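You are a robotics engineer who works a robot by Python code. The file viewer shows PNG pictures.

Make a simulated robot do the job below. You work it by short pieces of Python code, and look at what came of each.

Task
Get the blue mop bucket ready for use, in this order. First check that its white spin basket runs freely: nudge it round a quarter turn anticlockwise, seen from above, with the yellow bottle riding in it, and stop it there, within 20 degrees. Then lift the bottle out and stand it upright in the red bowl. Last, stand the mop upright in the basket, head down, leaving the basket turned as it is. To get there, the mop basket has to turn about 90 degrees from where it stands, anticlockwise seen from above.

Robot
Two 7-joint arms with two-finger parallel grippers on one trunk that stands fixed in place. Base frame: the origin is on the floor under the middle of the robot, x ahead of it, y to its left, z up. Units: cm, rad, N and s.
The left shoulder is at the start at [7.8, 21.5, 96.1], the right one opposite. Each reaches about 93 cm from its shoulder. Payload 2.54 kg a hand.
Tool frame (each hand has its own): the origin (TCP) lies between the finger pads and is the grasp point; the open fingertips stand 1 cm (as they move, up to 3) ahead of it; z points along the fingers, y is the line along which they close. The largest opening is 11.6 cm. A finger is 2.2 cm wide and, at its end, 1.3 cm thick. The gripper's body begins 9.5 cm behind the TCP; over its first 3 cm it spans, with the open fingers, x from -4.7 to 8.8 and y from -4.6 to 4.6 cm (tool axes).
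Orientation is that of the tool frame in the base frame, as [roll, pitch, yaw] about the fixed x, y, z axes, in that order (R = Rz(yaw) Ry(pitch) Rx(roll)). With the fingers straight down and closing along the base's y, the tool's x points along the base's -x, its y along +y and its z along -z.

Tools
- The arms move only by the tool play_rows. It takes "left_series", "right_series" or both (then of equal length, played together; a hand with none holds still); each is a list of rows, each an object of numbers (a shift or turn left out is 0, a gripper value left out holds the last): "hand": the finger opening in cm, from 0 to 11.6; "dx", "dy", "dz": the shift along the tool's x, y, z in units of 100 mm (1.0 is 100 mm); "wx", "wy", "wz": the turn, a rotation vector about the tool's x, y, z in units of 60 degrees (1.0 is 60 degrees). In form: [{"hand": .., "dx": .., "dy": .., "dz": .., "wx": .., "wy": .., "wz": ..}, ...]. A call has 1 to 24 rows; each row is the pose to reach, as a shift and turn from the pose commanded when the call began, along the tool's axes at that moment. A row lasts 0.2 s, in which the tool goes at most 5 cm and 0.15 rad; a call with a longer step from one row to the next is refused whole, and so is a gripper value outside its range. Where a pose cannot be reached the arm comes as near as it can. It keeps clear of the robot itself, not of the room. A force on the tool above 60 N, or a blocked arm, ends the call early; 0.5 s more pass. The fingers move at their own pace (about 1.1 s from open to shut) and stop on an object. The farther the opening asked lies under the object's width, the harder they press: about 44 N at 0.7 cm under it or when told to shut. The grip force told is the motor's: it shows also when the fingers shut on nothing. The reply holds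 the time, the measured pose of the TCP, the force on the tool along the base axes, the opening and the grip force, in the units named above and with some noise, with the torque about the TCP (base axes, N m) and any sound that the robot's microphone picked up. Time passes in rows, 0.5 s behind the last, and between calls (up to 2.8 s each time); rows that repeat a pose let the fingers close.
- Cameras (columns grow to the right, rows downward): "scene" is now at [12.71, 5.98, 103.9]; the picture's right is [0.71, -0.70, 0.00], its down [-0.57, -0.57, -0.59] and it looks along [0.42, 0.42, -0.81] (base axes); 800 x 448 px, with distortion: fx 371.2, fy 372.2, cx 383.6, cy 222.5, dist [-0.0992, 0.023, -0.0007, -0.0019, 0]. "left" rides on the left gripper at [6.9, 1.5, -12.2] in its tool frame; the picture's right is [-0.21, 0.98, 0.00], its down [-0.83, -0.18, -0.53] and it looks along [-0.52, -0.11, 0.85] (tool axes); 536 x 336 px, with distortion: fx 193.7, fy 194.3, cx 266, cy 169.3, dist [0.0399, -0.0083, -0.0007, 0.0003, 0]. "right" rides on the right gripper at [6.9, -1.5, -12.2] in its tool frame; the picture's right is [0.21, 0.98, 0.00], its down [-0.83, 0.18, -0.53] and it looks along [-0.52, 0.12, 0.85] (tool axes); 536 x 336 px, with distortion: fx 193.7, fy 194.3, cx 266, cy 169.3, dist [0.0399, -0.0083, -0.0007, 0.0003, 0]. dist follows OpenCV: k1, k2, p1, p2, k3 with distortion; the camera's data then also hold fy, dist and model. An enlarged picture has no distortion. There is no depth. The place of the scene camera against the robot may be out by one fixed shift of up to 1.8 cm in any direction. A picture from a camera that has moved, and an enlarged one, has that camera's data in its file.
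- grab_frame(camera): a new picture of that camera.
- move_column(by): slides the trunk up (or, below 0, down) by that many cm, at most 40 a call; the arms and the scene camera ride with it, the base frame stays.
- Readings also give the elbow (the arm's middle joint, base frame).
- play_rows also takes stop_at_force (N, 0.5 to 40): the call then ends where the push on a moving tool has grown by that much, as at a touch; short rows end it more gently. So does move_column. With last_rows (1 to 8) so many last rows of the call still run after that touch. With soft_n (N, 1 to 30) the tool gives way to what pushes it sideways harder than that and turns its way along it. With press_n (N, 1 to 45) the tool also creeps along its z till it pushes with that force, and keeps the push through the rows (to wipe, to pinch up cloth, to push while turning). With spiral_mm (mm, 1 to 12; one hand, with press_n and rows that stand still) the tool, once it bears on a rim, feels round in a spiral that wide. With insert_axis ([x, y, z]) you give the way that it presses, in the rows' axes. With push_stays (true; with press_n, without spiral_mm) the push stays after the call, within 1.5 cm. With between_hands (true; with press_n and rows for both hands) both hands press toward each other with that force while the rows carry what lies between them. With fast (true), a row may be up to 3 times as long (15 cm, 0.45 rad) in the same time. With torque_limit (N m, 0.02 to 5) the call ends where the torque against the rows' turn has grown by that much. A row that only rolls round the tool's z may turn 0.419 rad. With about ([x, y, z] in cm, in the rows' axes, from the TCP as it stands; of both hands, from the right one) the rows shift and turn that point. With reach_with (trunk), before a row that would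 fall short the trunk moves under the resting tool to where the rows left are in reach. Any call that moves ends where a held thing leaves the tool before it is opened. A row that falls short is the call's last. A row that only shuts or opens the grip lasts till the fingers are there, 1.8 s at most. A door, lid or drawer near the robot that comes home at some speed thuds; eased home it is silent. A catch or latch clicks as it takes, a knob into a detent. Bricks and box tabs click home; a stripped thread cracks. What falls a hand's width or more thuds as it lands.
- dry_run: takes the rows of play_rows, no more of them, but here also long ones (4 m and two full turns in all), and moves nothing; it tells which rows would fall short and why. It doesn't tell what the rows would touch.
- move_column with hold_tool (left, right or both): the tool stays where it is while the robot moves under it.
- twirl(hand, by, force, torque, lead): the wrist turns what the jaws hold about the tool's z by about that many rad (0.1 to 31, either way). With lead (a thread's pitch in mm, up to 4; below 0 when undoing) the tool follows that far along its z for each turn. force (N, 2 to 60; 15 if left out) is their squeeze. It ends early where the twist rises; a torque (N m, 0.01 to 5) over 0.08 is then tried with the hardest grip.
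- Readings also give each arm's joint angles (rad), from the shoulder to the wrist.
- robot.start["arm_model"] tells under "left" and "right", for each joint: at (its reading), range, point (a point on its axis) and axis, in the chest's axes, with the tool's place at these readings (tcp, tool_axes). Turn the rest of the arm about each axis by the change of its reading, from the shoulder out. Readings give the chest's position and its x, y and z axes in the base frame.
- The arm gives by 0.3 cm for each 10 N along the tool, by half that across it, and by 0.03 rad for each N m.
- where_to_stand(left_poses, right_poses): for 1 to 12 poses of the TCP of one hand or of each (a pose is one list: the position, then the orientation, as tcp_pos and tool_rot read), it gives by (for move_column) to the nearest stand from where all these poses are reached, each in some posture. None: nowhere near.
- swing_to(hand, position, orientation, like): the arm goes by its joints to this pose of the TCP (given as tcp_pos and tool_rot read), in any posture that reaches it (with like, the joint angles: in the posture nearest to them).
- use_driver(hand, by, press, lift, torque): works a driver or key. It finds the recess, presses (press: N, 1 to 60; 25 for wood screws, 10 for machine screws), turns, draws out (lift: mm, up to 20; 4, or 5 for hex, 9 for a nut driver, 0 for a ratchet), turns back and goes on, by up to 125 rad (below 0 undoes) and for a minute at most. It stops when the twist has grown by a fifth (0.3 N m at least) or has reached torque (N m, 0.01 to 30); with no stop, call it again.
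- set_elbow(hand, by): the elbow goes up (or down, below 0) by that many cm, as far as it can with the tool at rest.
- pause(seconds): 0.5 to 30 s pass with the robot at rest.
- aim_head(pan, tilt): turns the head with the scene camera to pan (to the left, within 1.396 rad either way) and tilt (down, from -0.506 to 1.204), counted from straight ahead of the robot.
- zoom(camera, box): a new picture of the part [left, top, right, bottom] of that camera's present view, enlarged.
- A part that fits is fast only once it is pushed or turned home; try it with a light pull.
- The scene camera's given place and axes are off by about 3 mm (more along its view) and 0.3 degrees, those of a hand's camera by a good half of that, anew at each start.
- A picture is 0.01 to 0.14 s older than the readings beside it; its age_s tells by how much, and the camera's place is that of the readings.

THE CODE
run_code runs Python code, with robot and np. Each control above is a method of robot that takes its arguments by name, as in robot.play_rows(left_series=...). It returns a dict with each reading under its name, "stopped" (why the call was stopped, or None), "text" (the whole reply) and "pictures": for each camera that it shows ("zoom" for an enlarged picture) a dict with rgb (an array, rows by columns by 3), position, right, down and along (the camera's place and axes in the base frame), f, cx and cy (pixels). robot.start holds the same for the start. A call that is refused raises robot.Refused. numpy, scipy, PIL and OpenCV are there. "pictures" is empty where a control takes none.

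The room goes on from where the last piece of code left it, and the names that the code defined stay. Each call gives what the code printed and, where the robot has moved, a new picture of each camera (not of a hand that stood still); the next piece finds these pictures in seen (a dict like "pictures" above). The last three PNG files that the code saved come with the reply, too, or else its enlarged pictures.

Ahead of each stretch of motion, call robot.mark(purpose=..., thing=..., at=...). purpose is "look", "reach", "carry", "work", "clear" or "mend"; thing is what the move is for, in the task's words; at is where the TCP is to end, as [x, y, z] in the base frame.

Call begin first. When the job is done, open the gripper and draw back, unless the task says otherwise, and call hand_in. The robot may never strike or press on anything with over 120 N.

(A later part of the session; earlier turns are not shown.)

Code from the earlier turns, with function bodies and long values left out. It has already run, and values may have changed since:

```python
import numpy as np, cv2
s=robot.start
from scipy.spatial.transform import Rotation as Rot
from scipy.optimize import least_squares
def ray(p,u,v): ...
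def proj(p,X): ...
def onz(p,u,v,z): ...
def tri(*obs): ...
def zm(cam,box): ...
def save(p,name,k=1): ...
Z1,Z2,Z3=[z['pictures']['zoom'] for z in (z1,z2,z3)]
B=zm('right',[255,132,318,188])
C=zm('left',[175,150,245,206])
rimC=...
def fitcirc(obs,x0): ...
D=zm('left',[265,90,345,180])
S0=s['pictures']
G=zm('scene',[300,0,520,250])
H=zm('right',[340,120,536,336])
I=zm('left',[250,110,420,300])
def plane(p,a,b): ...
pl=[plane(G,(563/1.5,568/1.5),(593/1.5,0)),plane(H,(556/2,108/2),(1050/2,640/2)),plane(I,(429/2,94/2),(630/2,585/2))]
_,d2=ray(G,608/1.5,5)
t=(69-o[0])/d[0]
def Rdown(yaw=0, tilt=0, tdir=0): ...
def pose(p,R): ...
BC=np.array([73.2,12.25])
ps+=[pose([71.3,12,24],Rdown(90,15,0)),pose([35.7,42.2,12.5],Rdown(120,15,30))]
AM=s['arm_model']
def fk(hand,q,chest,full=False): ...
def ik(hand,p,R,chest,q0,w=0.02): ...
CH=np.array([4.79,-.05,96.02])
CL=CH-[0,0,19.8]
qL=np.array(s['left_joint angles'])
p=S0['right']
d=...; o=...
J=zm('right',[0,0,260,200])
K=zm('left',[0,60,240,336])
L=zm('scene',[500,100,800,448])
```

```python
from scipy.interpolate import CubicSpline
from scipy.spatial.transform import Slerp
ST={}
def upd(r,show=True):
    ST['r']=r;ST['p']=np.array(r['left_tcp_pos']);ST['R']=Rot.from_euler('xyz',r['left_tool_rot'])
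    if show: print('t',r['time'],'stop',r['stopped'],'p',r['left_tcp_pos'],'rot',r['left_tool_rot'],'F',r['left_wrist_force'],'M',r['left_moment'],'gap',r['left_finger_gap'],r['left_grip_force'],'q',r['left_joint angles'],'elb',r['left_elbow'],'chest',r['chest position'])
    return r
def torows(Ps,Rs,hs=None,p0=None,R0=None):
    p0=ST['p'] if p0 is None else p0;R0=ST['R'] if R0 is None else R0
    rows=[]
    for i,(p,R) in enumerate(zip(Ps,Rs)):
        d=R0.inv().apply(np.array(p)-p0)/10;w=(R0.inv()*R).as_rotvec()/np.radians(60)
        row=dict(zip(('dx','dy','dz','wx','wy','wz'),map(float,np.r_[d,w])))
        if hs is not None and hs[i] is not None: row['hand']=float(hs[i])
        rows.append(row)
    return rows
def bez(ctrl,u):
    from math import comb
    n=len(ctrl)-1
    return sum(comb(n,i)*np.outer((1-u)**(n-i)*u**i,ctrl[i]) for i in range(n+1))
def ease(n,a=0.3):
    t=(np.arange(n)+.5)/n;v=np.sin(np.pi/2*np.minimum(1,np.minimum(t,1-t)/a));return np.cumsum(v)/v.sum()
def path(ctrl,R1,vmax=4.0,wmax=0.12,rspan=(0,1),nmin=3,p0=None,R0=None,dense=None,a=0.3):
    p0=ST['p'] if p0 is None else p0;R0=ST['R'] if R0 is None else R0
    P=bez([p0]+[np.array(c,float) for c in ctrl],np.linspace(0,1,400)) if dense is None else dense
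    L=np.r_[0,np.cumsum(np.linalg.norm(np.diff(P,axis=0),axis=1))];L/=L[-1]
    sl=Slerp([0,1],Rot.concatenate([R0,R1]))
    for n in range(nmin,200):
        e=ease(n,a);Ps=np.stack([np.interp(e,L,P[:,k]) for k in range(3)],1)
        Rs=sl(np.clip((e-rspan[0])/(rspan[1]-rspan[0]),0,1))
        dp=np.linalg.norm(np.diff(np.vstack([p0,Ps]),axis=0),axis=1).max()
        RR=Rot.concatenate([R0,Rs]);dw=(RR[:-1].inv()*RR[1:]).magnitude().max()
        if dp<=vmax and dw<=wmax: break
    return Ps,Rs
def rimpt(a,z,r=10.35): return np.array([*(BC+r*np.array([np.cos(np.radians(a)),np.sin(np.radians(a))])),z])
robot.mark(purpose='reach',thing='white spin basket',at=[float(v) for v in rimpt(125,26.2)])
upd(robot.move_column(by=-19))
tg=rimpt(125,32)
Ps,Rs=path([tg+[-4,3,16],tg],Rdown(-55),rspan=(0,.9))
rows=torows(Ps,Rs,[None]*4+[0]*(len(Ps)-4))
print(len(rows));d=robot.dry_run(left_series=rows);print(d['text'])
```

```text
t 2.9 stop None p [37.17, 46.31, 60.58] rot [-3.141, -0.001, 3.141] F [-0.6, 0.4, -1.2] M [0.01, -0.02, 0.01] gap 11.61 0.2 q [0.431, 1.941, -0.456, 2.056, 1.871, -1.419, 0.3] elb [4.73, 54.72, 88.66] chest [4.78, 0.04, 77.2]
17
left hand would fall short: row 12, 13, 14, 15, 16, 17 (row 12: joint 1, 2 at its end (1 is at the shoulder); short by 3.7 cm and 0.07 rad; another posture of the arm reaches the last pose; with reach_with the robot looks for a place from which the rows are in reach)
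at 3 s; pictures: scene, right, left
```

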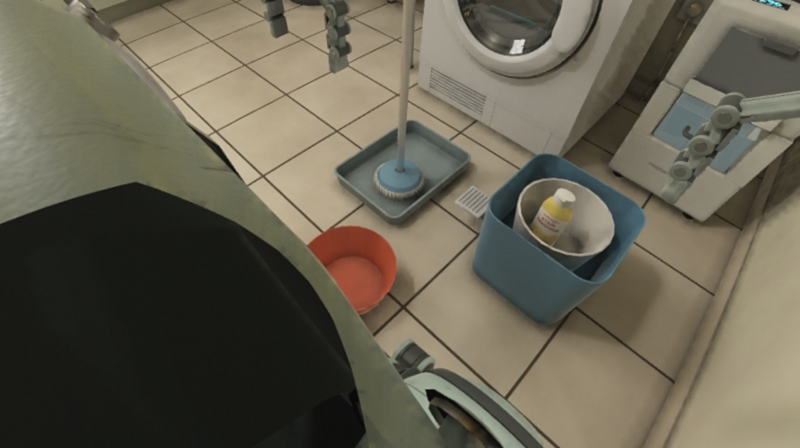

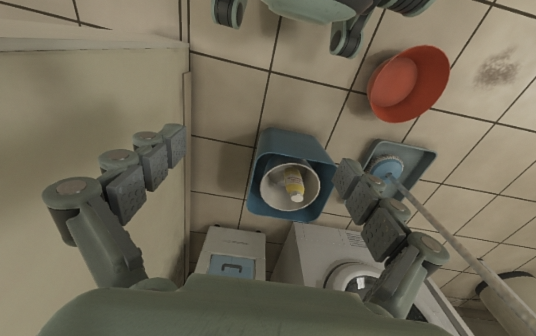

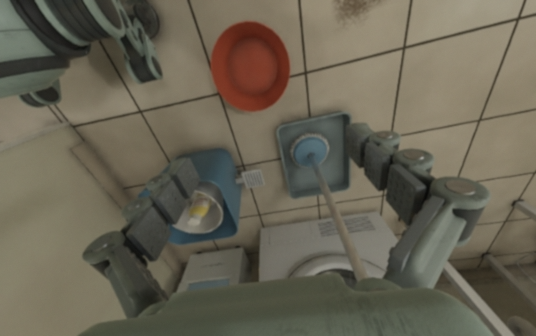

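```python
print({k:v for k,v in d.items() if k not in('text','pictures')})
S1=dict(seen)
CH=np.array(ST['r']['chest position']);qL=np.array(ST['r']['left_joint angles'])
tail=[(rimpt(125,26),Rdown(-55)),(rimpt(170,26),Rdown(-10)),(rimpt(215,26),Rdown(35)),(rimpt(215,33),Rdown(20,10,0)),(np.array([71.3,12,23]),Rdown(0,20,0))]
for ctrl in ([tg],[ST['p']+[0,0,-15],tg+[-8,6,8],tg],[ST['p']+[3,-8,-12],tg+[-8,4,8],tg],[ST['p']+[0,-15,-8],tg+[-10,2,8],tg],[ST['p']+[5,-5,-22],tg+[-8,6,6],tg]):
    Ps,Rs=path(ctrl,Rdown(-55),rspan=(0,.9))
    rows=torows(list(Ps)+[t[0] for t in tail],list(Rs)+[t[1] for t in tail])
    print(len(Ps),robot.dry_run(left_series=rows)['text'])
    q=qL.copy()
    for i,(p,R) in enumerate(list(zip(Ps,Rs))+tail):
        q,e=ik('left',p,R,CH,q)
        if i%4==0 or i>=len(Ps)-1: print('  ',i,q.round(2),round(e,2),fk('left',q,CH,True)[2][3].round(0))
A1=zm('scene',[505,165,625,268]);B1=zm('right',[250,152,330,220]);C1=zm('left',[165,178,235,240])
save(A1,'a.png',1.5);save(B1,'b.png',2);save(C1,'c.png',2)
```

```text
{'stopped': None, 'left hand would fall short': 'row 12, 13, 14, 15, 16, 17 (row 12: joint 1, 2 at its end (1 is at the shoulder); short by 3.7 cm and 0.07 rad; another posture of the arm reaches the last pose; with reach_with the robot looks for a place from which the rows are in reach)'}
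16 every row is in reach
   0 [ 0.41  1.92 -0.44  2.06  1.86 -1.42  0.3 ] 0.0 [ 5. 55. 88.]
   4 [ 0.56  1.25 -0.41  1.97  1.39 -1.83  0.25] 0.0 [16. 55. 68.]
   8 [ 0.75  0.86 -0.7   1.69  1.09 -1.8  -0.07] 0.0 [25. 47. 61.]
   12 [ 0.9   0.52 -0.9   1.2   0.93 -1.6  -0.48] 0.0 [33. 37. 59.]
   15 [ 0.95  0.37 -0.93  0.94  0.9  -1.51 -0.55] 0.0 [36. 33. 59.]
   16 [ 0.92  0.3  -0.95  0.75  0.87 -1.37 -0.62] 0.0 [36. 30. 58.]
   17 [ 0.78  0.26 -0.84  1.02  0.7  -1.49  0.32] 0.0 [33. 29. 54.]
   18 [ 0.83  0.03 -0.75  0.8   0.55 -1.47  1.1 ] 0.0 [35. 21. 55.]
   19 [ 0.78  0.18 -0.81  1.22  0.54 -1.56  1.  ] 0.0 [33. 26. 53.]
   20 [ 0.8   0.17 -0.9   0.83  0.52 -1.05  0.54] 0.0 [33. 26. 54.]
17 every row is in reach
   0 [ 0.43  1.94 -0.47  2.06  1.86 -1.41  0.29] 0.0 [ 5. 55. 89.]
   4 [ 0.36  1.54 -0.45  2.03  1.51 -1.51  0.22] 0.0 [10. 56. 76.]
   8 [ 0.66  0.99 -0.69  1.78  1.14 -1.71 -0.03] 0.0 [21. 50. 62.]
   12 [ 0.86  0.61 -0.89  1.33  0.97 -1.63 -0.39] 0.0 [31. 40. 59.]
   16 [ 0.96  0.37 -0.96  0.94  0.91 -1.5  -0.55] 0.0 [36. 33. 59.]
   17 [ 0.93  0.3  -0.98  0.75  0.89 -1.36 -0.62] 0.0 [36. 30. 58.]
   18 [ 0.79  0.27 -0.87  1.02  0.72 -1.48  0.33] 0.0 [33. 29. 54.]
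   19 [ 0.83  0.04 -0.78  0.8   0.57 -1.47  1.11] 0.0 [35. 21. 55.]
   20 [ 0.79  0.19 -0.83  1.22  0.56 -1.55  1.02] 0.0 [33. 27. 54.]
   21 [ 0.8   0.18 -0.93  0.83  0.54 -1.05  0.56] 0.0 [34. 26. 54.]
16 every row is in reach
   0 [ 0.42  1.93 -0.45  2.06  1.86 -1.41  0.3 ] 0.0 [ 5. 55. 88.]
   4 [ 0.47  1.35 -0.42  2.06  1.43 -1.71  0.29] 0.0 [13. 56. 71.]
   8 [ 0.71  0.89 -0.72  1.77  1.1  -1.77 -0.01] 0.0 [24. 48. 61.]
   12 [ 0.9   0.52 -0.92  1.23  0.94 -1.6  -0.45] 0.0 [33. 38. 59.]
   15 [ 0.96  0.37 -0.95  0.94  0.91 -1.5  -0.55] 0.0 [36. 33. 59.]
   16 [ 0.93  0.3  -0.97  0.75  0.89 -1.36 -0.62] 0.0 [36. 30. 58.]
   17 [ 0.78  0.27 -0.86  1.02  0.72 -1.48  0.33] 0.0 [33. 29. 54.]
   18 [ 0.83  0.04 -0.77  0.8   0.57 -1.47  1.11] 0.0 [35. 21. 55.]
   19 [ 0.79  0.18 -0.83  1.22  0.55 -1.55  1.01] 0.0 [33. 26. 54.]
   20 [ 0.8   0.18 -0.92  0.83  0.54 -1.05  0.55] 0.0 [34. 26. 54.]
17 every row is in reach
   0 [ 0.43  1.93 -0.45  2.07  1.86 -1.42  0.31] 0.0 [ 5. 55. 89.]
   4 [ 0.47  1.38 -0.37  2.17  1.49 -1.76  0.41] 0.0 [13. 56. 72.]
   8 [ 0.7   0.91 -0.69  1.92  1.14 -1.83  0.15] 0.0 [23. 48. 61.]
   12 [ 0.86  0.59 -0.9   1.39  0.96 -1.66 -0.32] 0.0 [31. 40. 59.]
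   16 [ 0.96  0.38 -0.96  0.94  0.92 -1.5  -0.55] 0.0 [36. 33. 59.]
   17 [ 0.93  0.3  -0.98  0.75  0.9  -1.36 -0.62] 0.0 [36. 30. 58.]
   18 [ 0.79  0.27 -0.87  1.02  0.73 -1.48  0.34] 0.0 [33. 29. 54.]
   19 [ 0.84  0.04 -0.78  0.8   0.58 -1.47  1.11] 0.0 [35. 22. 55.]
   20 [ 0.79  0.19 -0.84  1.22  0.56 -1.55  1.02] 0.0 [33. 27. 54.]
   21 [ 0.8   0.18 -0.93  0.83  0.54 -1.05  0.56] 0.0 [34. 26. 54.]
17 every row is in reach
   0 [ 0.42  1.93 -0.46  2.06  1.86 -1.41  0.3 ] 0.0 [ 5. 55. 88.]
   4 [ 0.34  1.52 -0.42  2.03  1.49 -1.52  0.23] 0.0 [10. 56. 75.]
   8 [ 0.6   1.   -0.67  1.79  1.12 -1.67 -0.04] 0.0 [20. 50. 62.]
   12 [ 0.84  0.61 -0.88  1.33  0.96 -1.62 -0.39] 0.0 [31. 40. 58.]
   16 [ 0.95  0.37 -0.94  0.94  0.9  -1.51 -0.55] 0.0 [36. 33. 59.]
   17 [ 0.93  0.3  -0.96  0.75  0.88 -1.37 -0.62] 0.0 [36. 30. 58.]
   18 [ 0.78  0.26 -0.85  1.02  0.71 -1.49  0.33] 0.0 [33. 29. 54.]
   19 [ 0.83  0.03 -0.76  0.8   0.56 -1.47  1.1 ] 0.0 [35. 21. 55.]
   20 [ 0.78  0.18 -0.82  1.22  0.54 -1.56  1.01] 0.0 [33. 26. 54.]
   21 [ 0.8   0.18 -0.91  0.83  0.53 -1.05  0.55] 0.0 [33. 26. 54.]
at 3 s; pictures: scene, a.png, b.png, c.png
```

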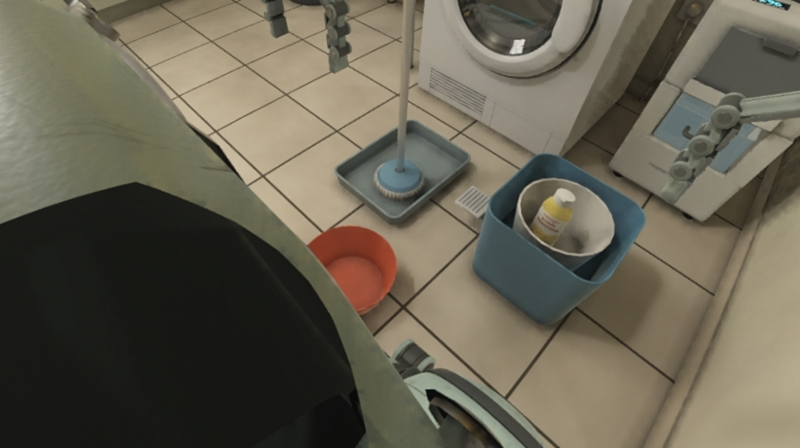

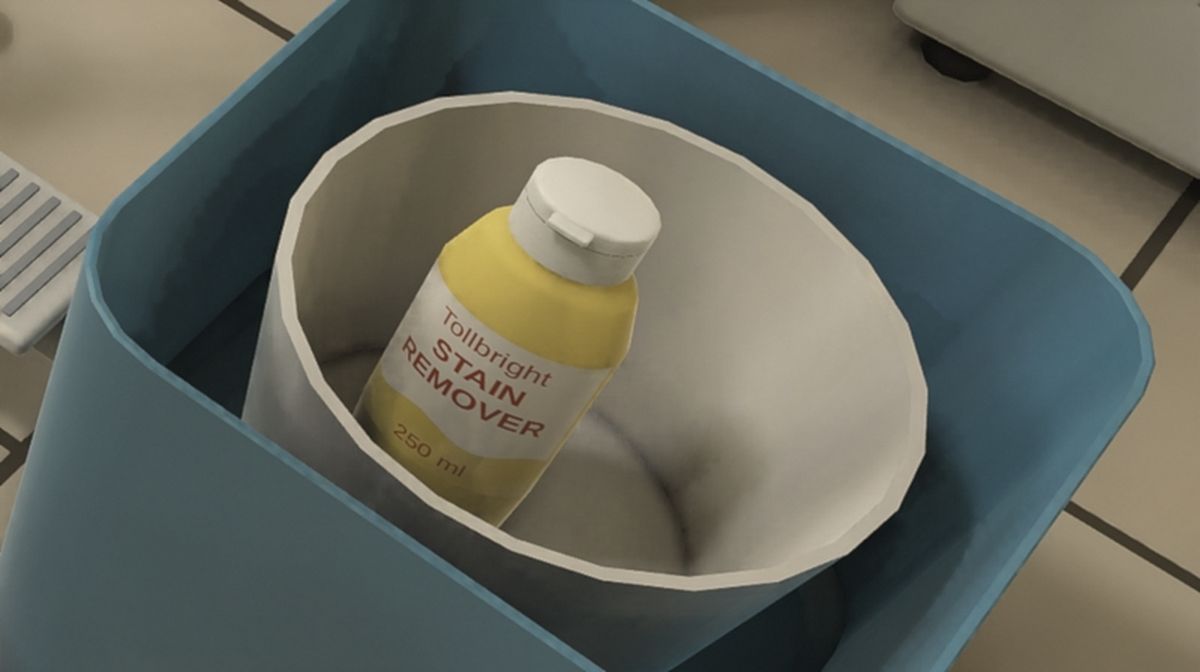

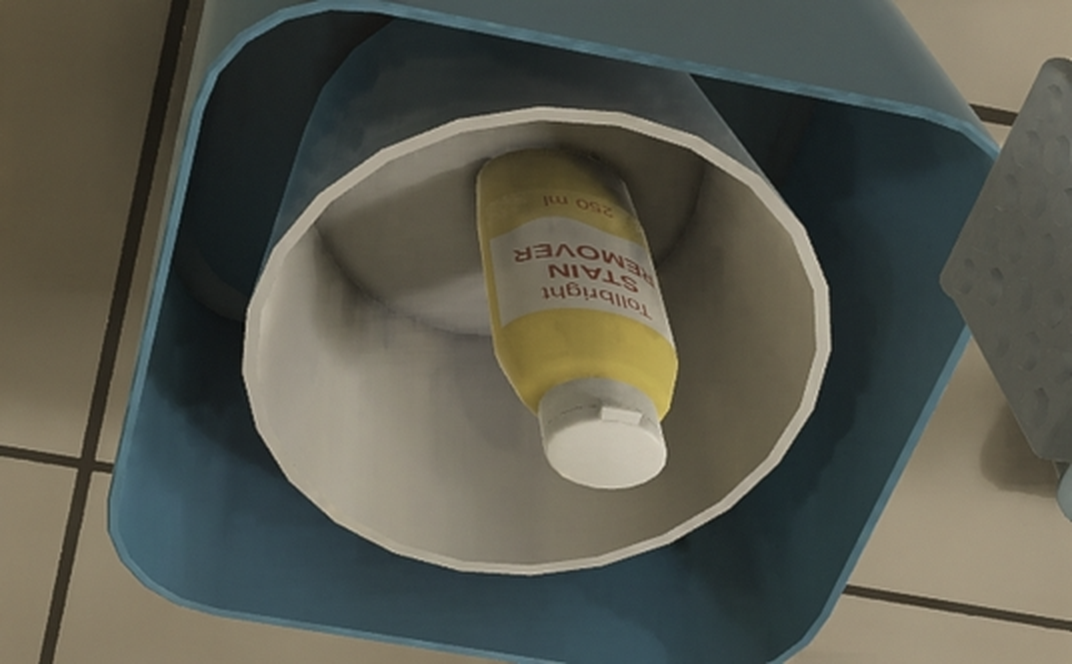

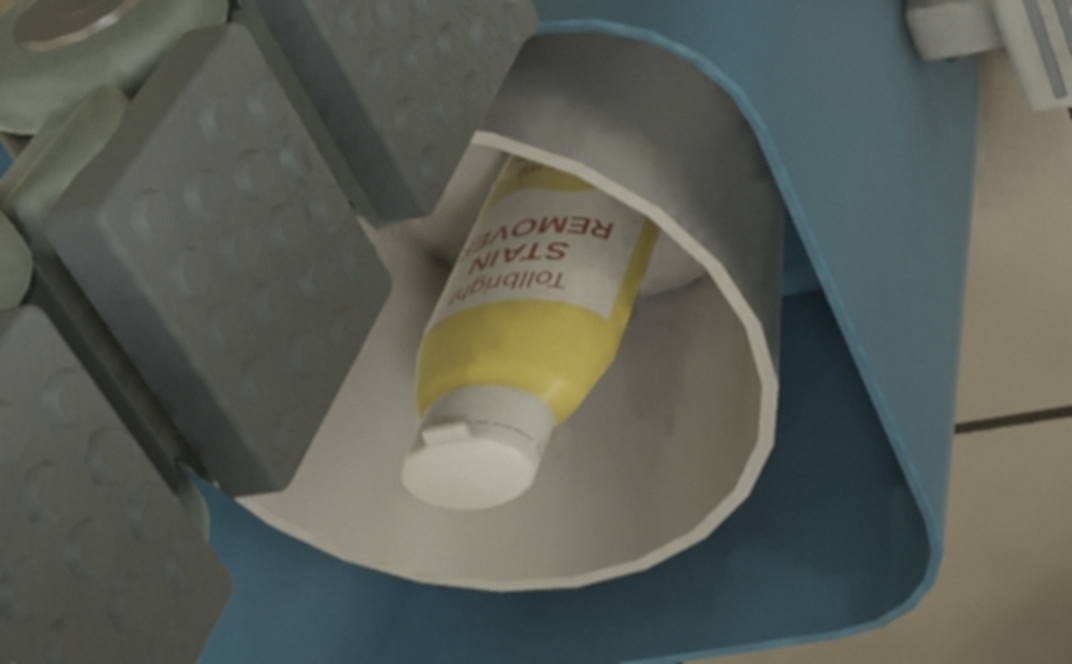

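```python
Ps,Rs=path([tg],Rdown(-55),rspan=(0,.9))
rows=torows(Ps,Rs,[None]*4+[0]*(len(Ps)-4))
r=upd(robot.play_rows(left_series=rows))
A2=zm('scene',[470,130,630,268]);B2=zm('right',[250,152,345,235]);C2=zm('left',[150,60,400,300])
save(A2,'a.png',1.5);save(B2,'b.png',2);save(C2,'c.png',2)
```

```text
t 6.7 stop None p [67.35, 20.67, 31.96] rot [3.138, -0.001, 2.177] F [-0.2, 0.0, 0.1] M [0.03, 0.02, 0.03] gap 0.02 36.7 q [0.962, 0.374, -0.958, 0.942, 0.913, -1.501, -0.548] elb [35.57, 32.79, 59.26] chest [4.78, 0.04, 77.2]
at 7 s; pictures: scene, left, a.png, b.png, c.png
```

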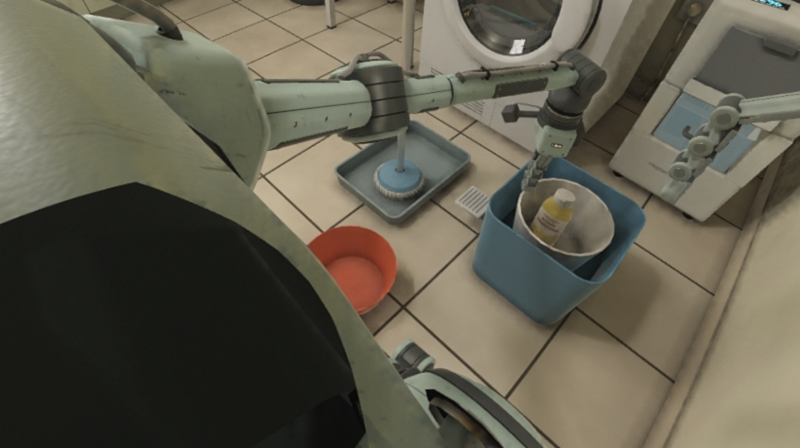

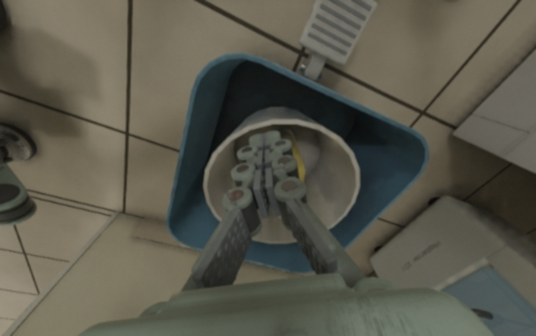

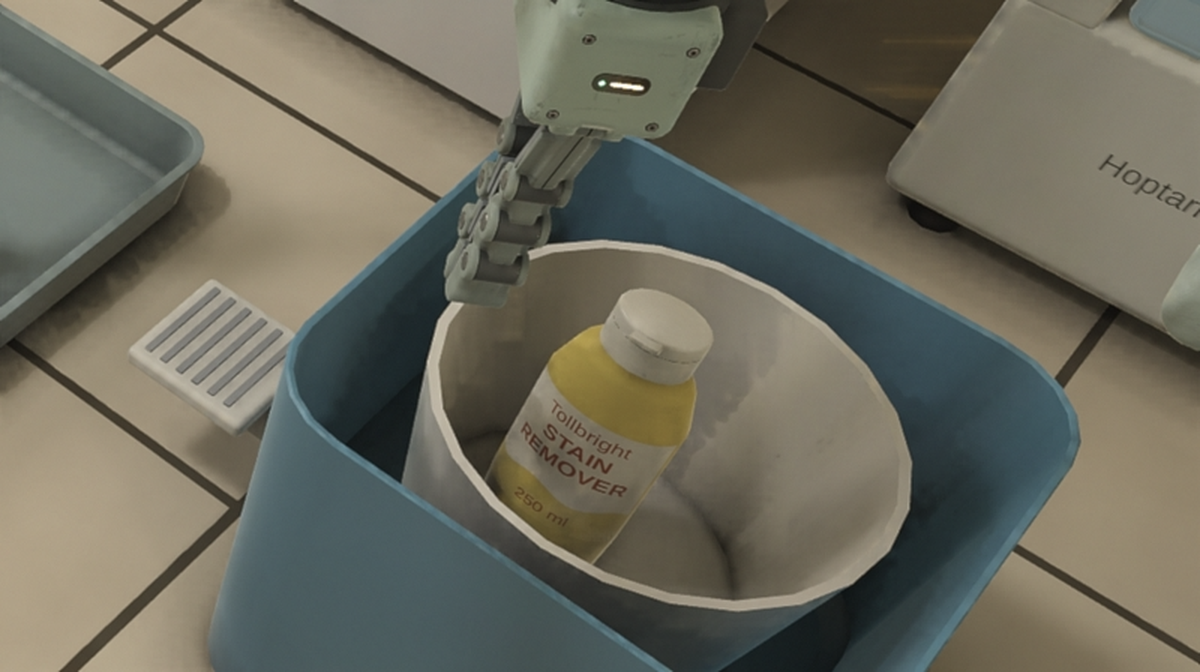

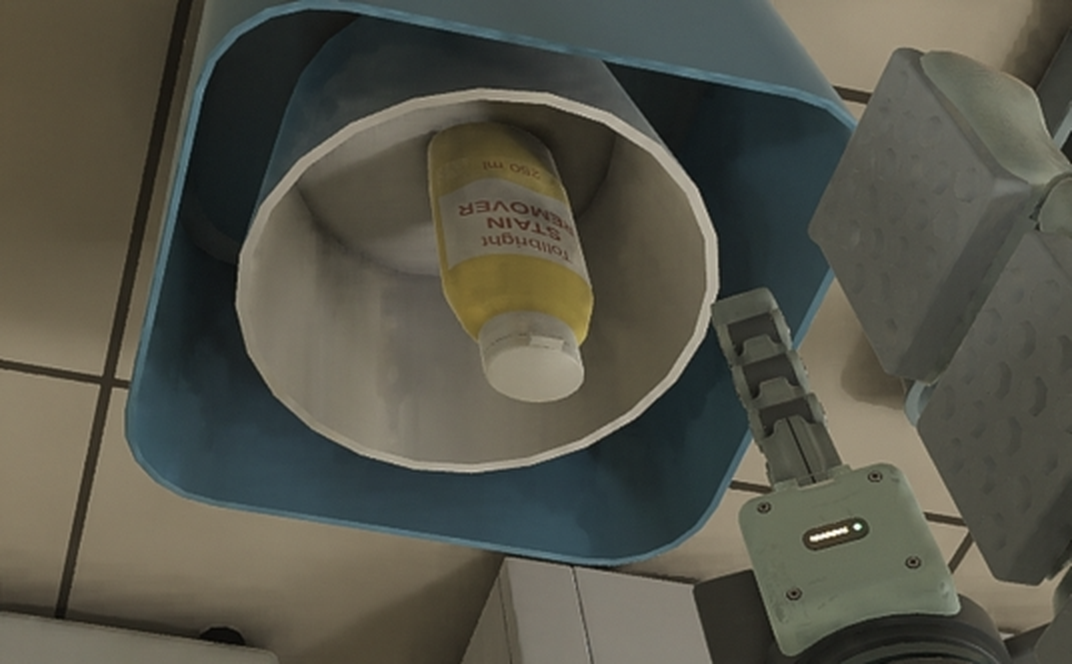

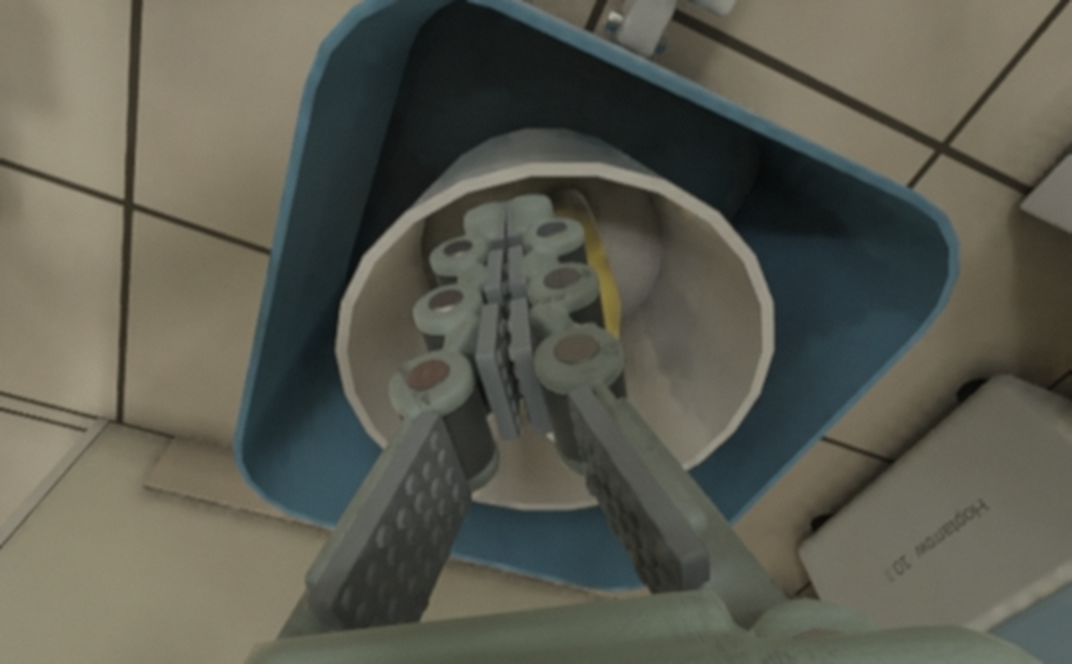

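```python
rimC2=np.array([(529,161),(593,163),(657,177),(713,206),(754,250),(774,300),(773,350),(757,396),(730,437),(700,462),(572,509),(525,508),(480,501),(358,416),(338,371),(337,321),(357,267),(403,214),(462,177)])/2
rimB1=np.array([(542,106),(620,112),(692,134),(756,172),(803,224),(828,281),(830,345),(814,405),(780,461),(732,507),(670,543),(602,566),(530,575),(459,570),(391,551),(330,519),(283,475),(253,421),(243,360),(250,298),(277,240),(321,187),(386,145),(461,118)])/2
c,e=fitcirc([(C2,rimC2),(B1,rimB1),(C,rimC)],[73,12,23,10]);print(c,e)
print(fitcirc([(C2,rimC2),(B1,rimB1)],[73,12,23,10]))
for z in (23,23.4,23.8):
    P=np.array([onz(C2,u,v,z) for u,v in rimC2]);o=least_squares(lambda x:np.hypot(*(P[:,:2]-x[:2]).T)-x[2],[70,10,10]);print(z,o.x.round(2),np.std(o.fun).round(2))
for z in (22,23,24):
    print('bucket near edge',z,[onz(C2,u/2,v/2,z).round(1)[:2] for u,v in [(300,120),(250,370),(560,22),(860,165)]],[onz(B1,u/2,v/2,z).round(1)[:2] for u,v in [(450,14),(850,92),(185,150),(125,420)]])
print('tips',tri((C2,508/2,199/2),(B2,770/2,292/2),(A2,446/1.5,292/1.5)))
print('cap',tri((B2,535/2,372/2),(C1,468/2,473/2),(A1,599/1.5,200/1.5)))
def tabang(p,a,b,z=28.2):
    d=onz(p,*b,z)-onz(p,*a,z);return np.degrees(np.arctan2(d[1],d[0]))
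print('tab dir',tabang(A1,(599/1.5,200/1.5),(569/1.5,225/1.5)),tabang(B1,(607/2,452/2),(622/2,416/2)),onz(B1,607/2,452/2,28.2))
```

```text
[72.93 12.27 23.42 10.54] 0.206
(array([73.09, 12.25, 23.42, 10.56]), np.float64(0.122))
23 [73.09 12.   10.74] 0.05
23.4 [72.93 12.29 10.54] 0.05
23.8 [72.77 12.58 10.34] 0.05
bucket near edge 22 [array([58.8, 19.1]), array([58.8,  5.3]), array([66.9, 26.2]), array([80.7, 26.1])] [array([61.,  6.]), array([61. , 19.9]), array([68. , -1.6]), array([80.3, -1.6])]
bucket near edge 23 [array([59. , 19.5]), array([59. ,  6.3]), array([66.8, 26.2]), array([80. , 26.2])] [array([60.5,  5.8]), array([60.5, 19.4]), array([67.4, -1.6]), array([79.4, -1.7])]
bucket near edge 24 [array([59.3, 19.8]), array([59.3,  7.3]), array([66.7, 26.3]), array([79.2, 26.2])] [array([60. ,  5.6]), array([60.1, 19. ]), array([66.8, -1.7]), array([78.6, -1.7])]
tips (array([66.72, 21.55, 29.22]), [0.24, 0.31, 0.48])
cap (array([73.14, 14.13, 28.04]), [0.09, 0.49, 0.5])
tab dir 174.80960998677162 179.11351822411194 [72.99828638 14.17199057 28.2       ]
at 7 s; pictures: none, as the robot has not moved
```

```python
BC=np.array([72.95,12.28])
robot.mark(purpose='reach',thing='white spin basket',at=[float(v) for v in rimpt(125,26.2)])
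zs=[31,29.5,28,27]+list(np.arange(26.75,25.5,-.13))
r=upd(robot.play_rows(left_series=torows([rimpt(125,z) for z in zs],[Rdown(-55)]*len(zs)),stop_at_force=2.5))
print(r['text'])
A3=zm('scene',[470,130,630,268]);B3=zm('right',[250,152,330,220]);C3=zm('left',[200,80,340,190])
save(A3,'a.png',1.5);save(B3,'b.png',2);save(C3,'c.png',2)
```

```text
t 10.7 stop stopped in row 11 (left hand): the force on the tool changed by as much as was asked; the commanded pose now lies on the row's line, as far along as the tool got p [66.95, 20.87, 26.29] rot [-3.135, 0.003, 2.189] F [-0.5, -0.7, 0.5] M [0.03, 0.0, -0.01] gap 0.02 38.2 q [0.92, 0.314, -0.962, 0.787, 0.89, -1.377, -0.607] elb [35.41, 30.94, 57.68] chest [4.78, 0.04, 77.19]
time: 10.7
left_tcp_pos: [66.95, 20.87, 26.29]
left_tool_rot: [-3.135, 0.003, 2.189]
left_wrist_force: [-0.5, -0.7, 0.5]
left_moment: [0.03, 0.0, -0.01]
left_finger_gap: 0.02
left_grip_force: 38.2
left_joint angles: [0.92, 0.314, -0.962, 0.787, 0.89, -1.377, -0.607]
left_elbow: [35.41, 30.94, 57.68]
right_tcp_pos: [40.66, -3.5, 65.16]
right_tool_rot: [-3.141, 0.0, 3.141]
right_wrist_force: [-0.5, 0.1, 0.8]
right_moment: [-0.01, -0.01, 0.03]
right_finger_gap: 11.6
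right_grip_force: 0.1
right_joint angles: [2.363, 0.426, -2.051, 2.056, -0.951, 1.203, -1.806]
right_elbow: [31.55, -34.51, 100.01]
left joints allow a turn about the tool's z of: [2.443, -3.84]
trunk travel left (down, up): [-0.8, 28.1]
chest position: [4.78, 0.04, 77.19]
chest axes: [[1.0, 0.0, 0.0], [0.0, 1.0, 0.0], [0.0, 0.0, 1.0]]
head pan, tilt: [0.791, 0.937]
stopped in row 11 (left hand): the force on the tool changed by as much as was asked; the commanded pose now lies on the row's line, as far along as the tool got
at 11 s; pictures: scene, left, a.png, b.png, c.png
```

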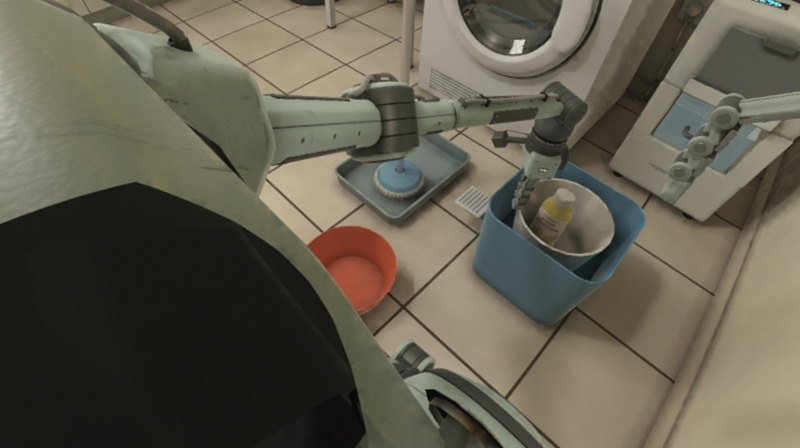

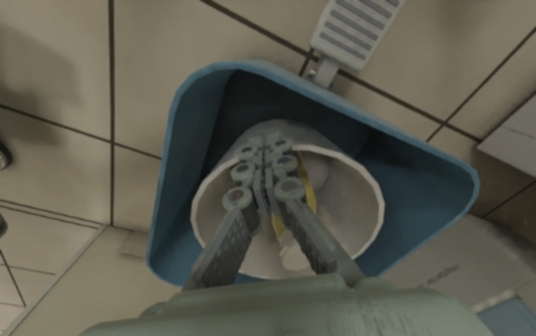

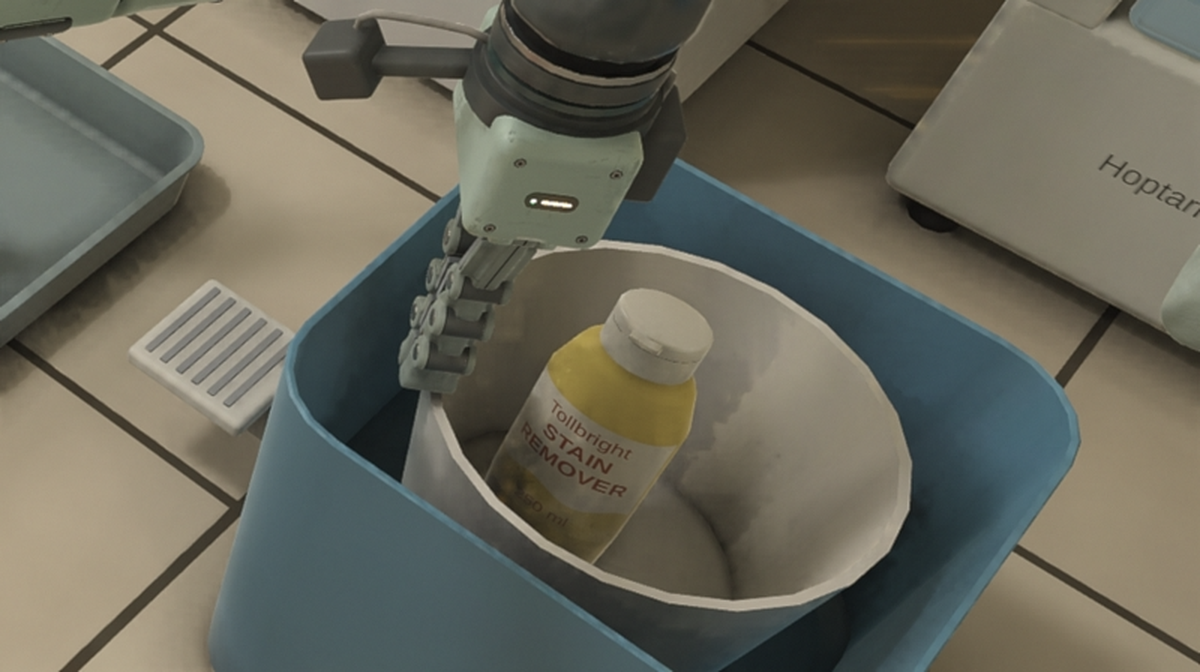

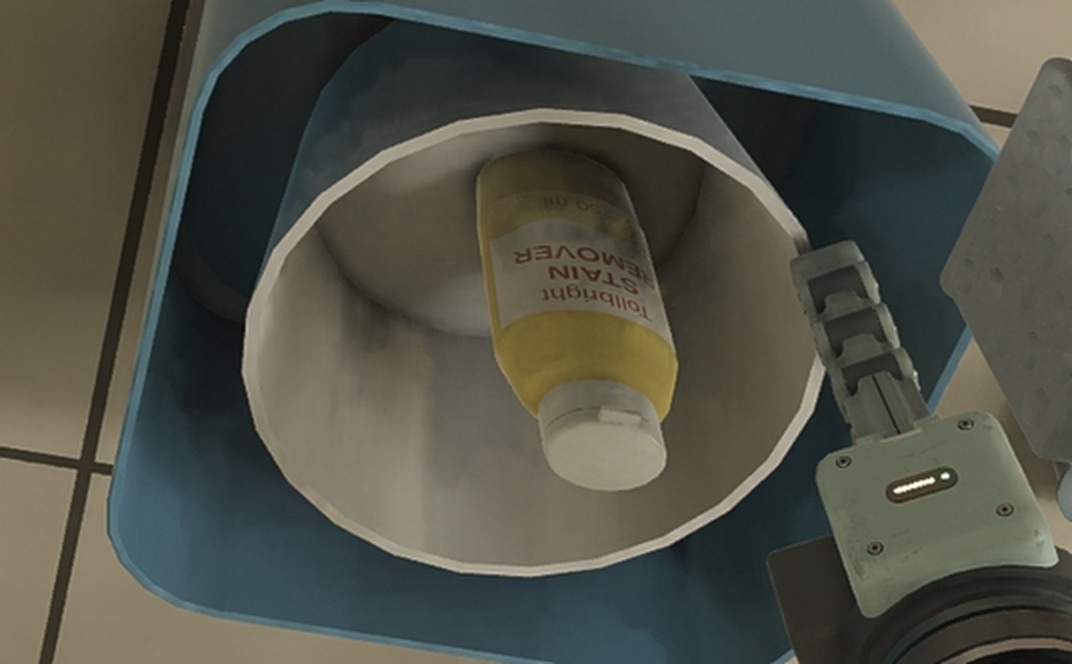

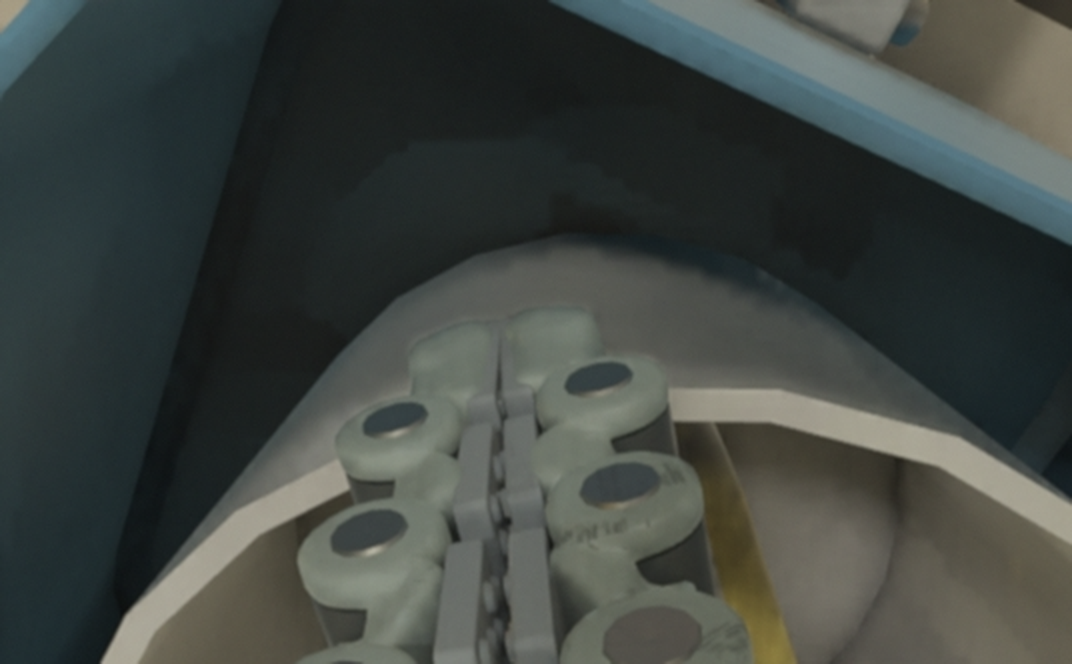

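```python
robot.mark(purpose='work',thing='white spin basket',at=[float(v) for v in rimpt(215,26.25,10.2)])
z0=ST['p'][2]
angs=[125,125]+list(125+90*ease(21,.3))+[215]
rows=torows([rimpt(a,z0,10.2) for a in angs],[Rdown(a-180) for a in angs],R0=Rdown(-55))
r=upd(robot.play_rows(left_series=rows,press_n=4))
print(r['text'].splitlines()[-2:])
A4=zm('scene',[505,165,625,268]);B4=zm('right',[250,152,330,220]);C4=zm('left',[150,60,400,300])
save(A4,'a.png',1.5);save(B4,'b.png',2);save(C4,'c.png',2)
```

```text
t 15.7 stop None p [64.65, 6.32, 26.32] rot [-3.139, 0.001, -2.527] F [-0.4, 0.1, 4.4] M [0.03, -0.01, 0.03] gap 0.02 38.0 q [0.824, 0.035, -0.752, 0.815, 0.55, -1.48, 1.108] elb [34.53, 21.43, 54.46] chest [4.76, 0.04, 77.2]
['chest axes: [[1.0, 0.0, 0.0005], [0.0, 1.0, 0.0001], [-0.0005, -0.0001, 1.0]]', 'head pan, tilt: [0.791, 0.937]']
at 16 s; pictures: scene, left, a.png, b.png, c.png
```

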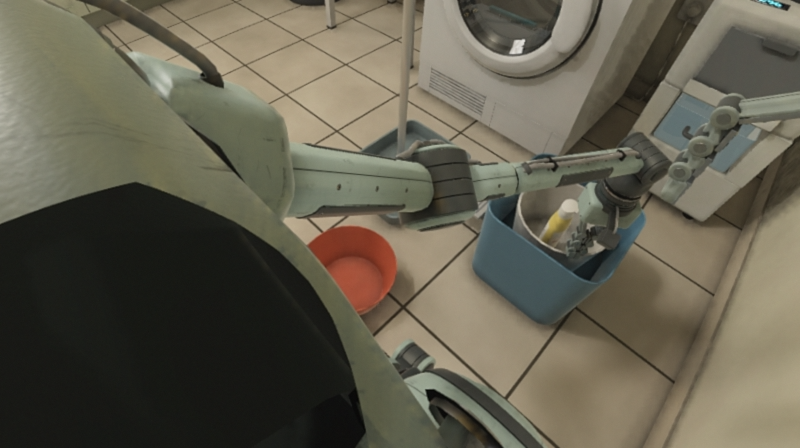

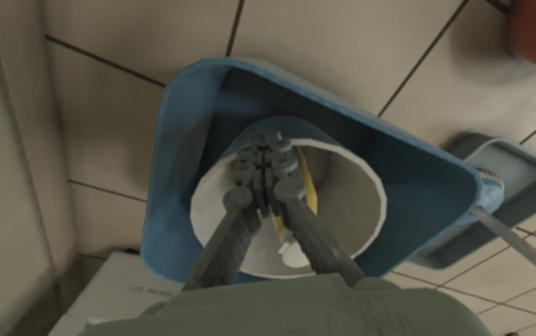

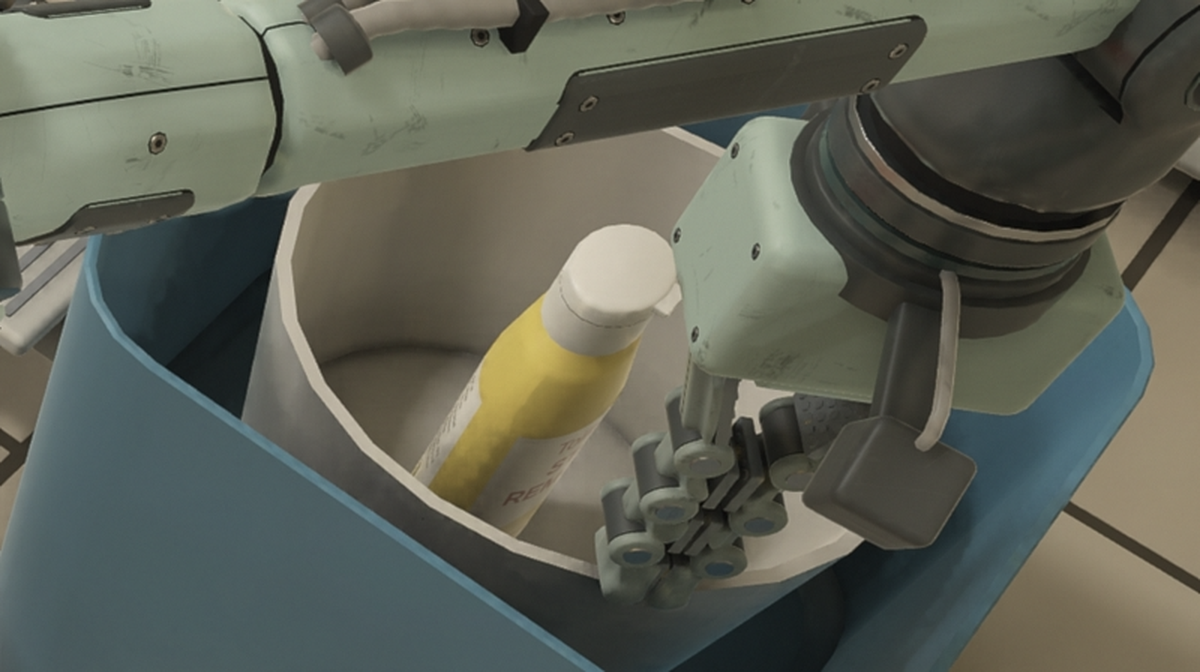

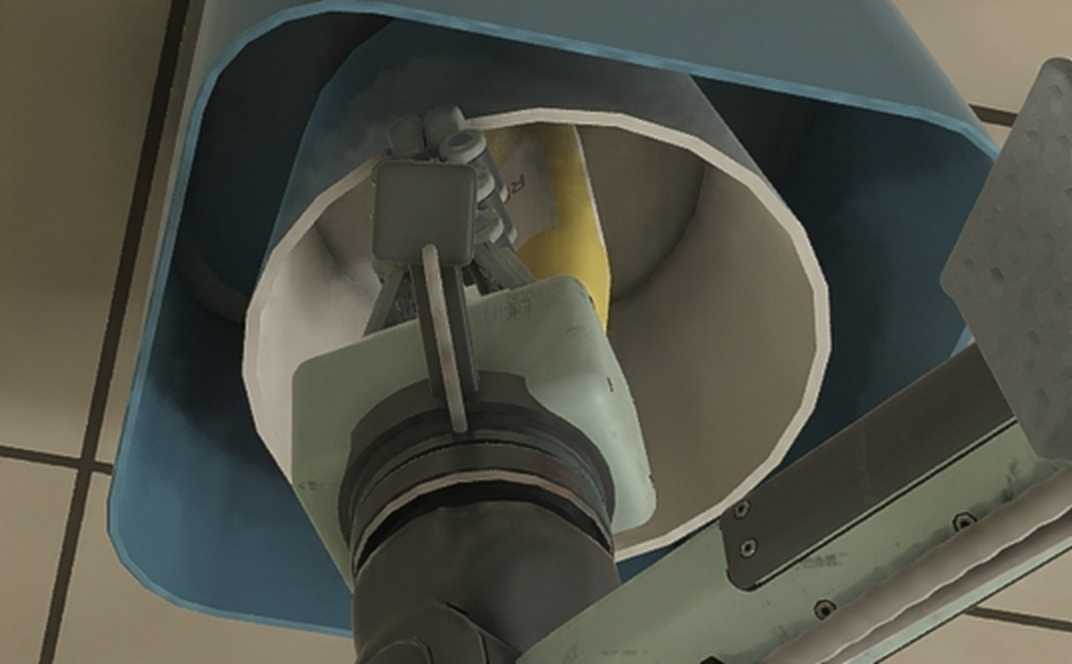

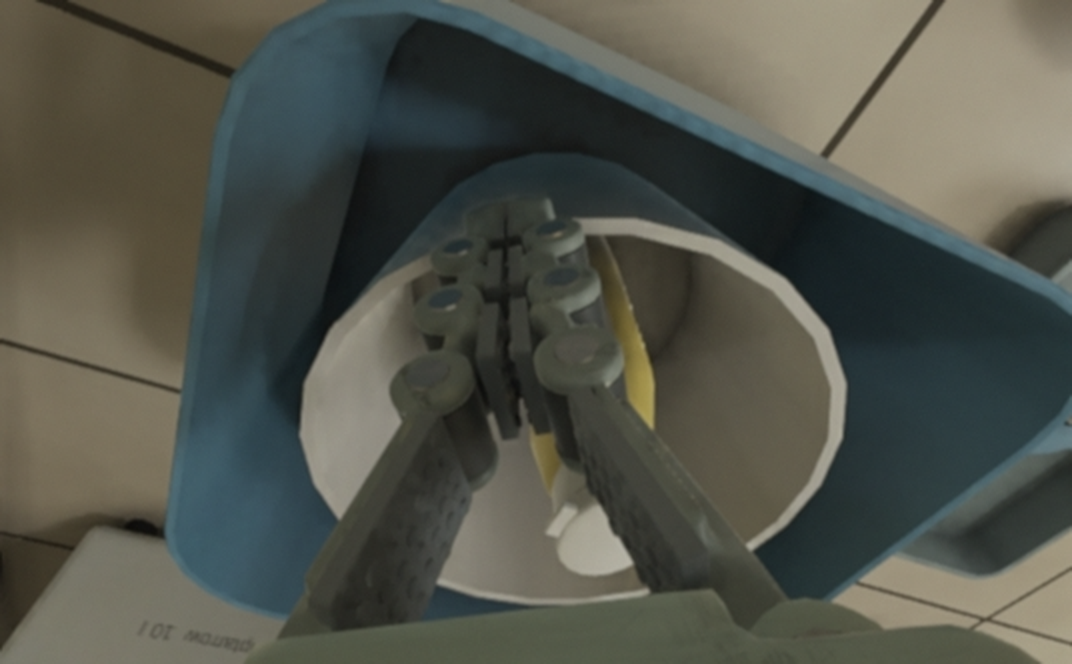

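```python
c0=onz(A1,599/1.5,200/1.5,28.1);c1=onz(A4,622/1.5,268/1.5,28.1);print(c0,c1,tabang(A4,(622/1.5,268/1.5),(672/1.5,296/1.5)))
Rg=Rdown(0,22,0);zg=Rg.apply([0,0,1])
bot=np.array([71.1,12.2]);pg=np.array([*bot,21.1])-1.5*zg
robot.mark(purpose='reach',thing='yellow bottle',at=[float(v) for v in pg])
pre=pg-11*zg
Ps,Rs=path([ST['p']+[0,0,4],ST['p']+[0,0,7],pre],Rg,vmax=2,rspan=(.12,1),a=.4)
hs=[None if p[2]<28 else 8.0 for p in Ps]
print(np.round(Ps,1),hs)
rows=torows(Ps,Rs,hs);print(robot.dry_run(left_series=rows)['text'])
r=upd(robot.play_rows(left_series=rows))
A5=zm('scene',[505,165,625,268]);B5=zm('right',[250,152,330,220]);C5=zm('left',[180,70,360,230])
save(A5,'a.png',1.5);save(B5,'b.png',2);save(C5,'c.png',2)
```

```text
[73.76381384 14.01065142 28.1       ] [71.75036226 12.10745678 28.1       ] -87.31824164636686
[[64.7  6.3 26.6]
 [64.7  6.3 27.5]
 [64.7  6.4 28.7]
 [64.7  6.6 30.2]
 [64.9  7.3 31.6]
 [65.3  8.5 32.4]
 [65.7  9.9 32.7]
 [66.1 11.1 32.8]
 [66.3 11.9 32.7]
 [66.4 12.2 32.7]] [None, None, 8.0, 8.0, 8.0, 8.0, 8.0, 8.0, 8.0, 8.0]
every row is in reach
t 18.0 stop None p [66.49, 12.19, 32.26] rot [-3.14, 0.383, 3.139] F [0.2, -0.9, 1.4] M [0.0, -0.02, 0.01] gap 7.99 0.0 q [0.71, 0.365, -0.86, 1.381, 0.497, -1.356, 0.696] elb [30.31, 33.01, 52.65] chest [4.78, 0.04, 77.2]
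at 18 s; pictures: scene, left, a.png, b.png, c.png
```

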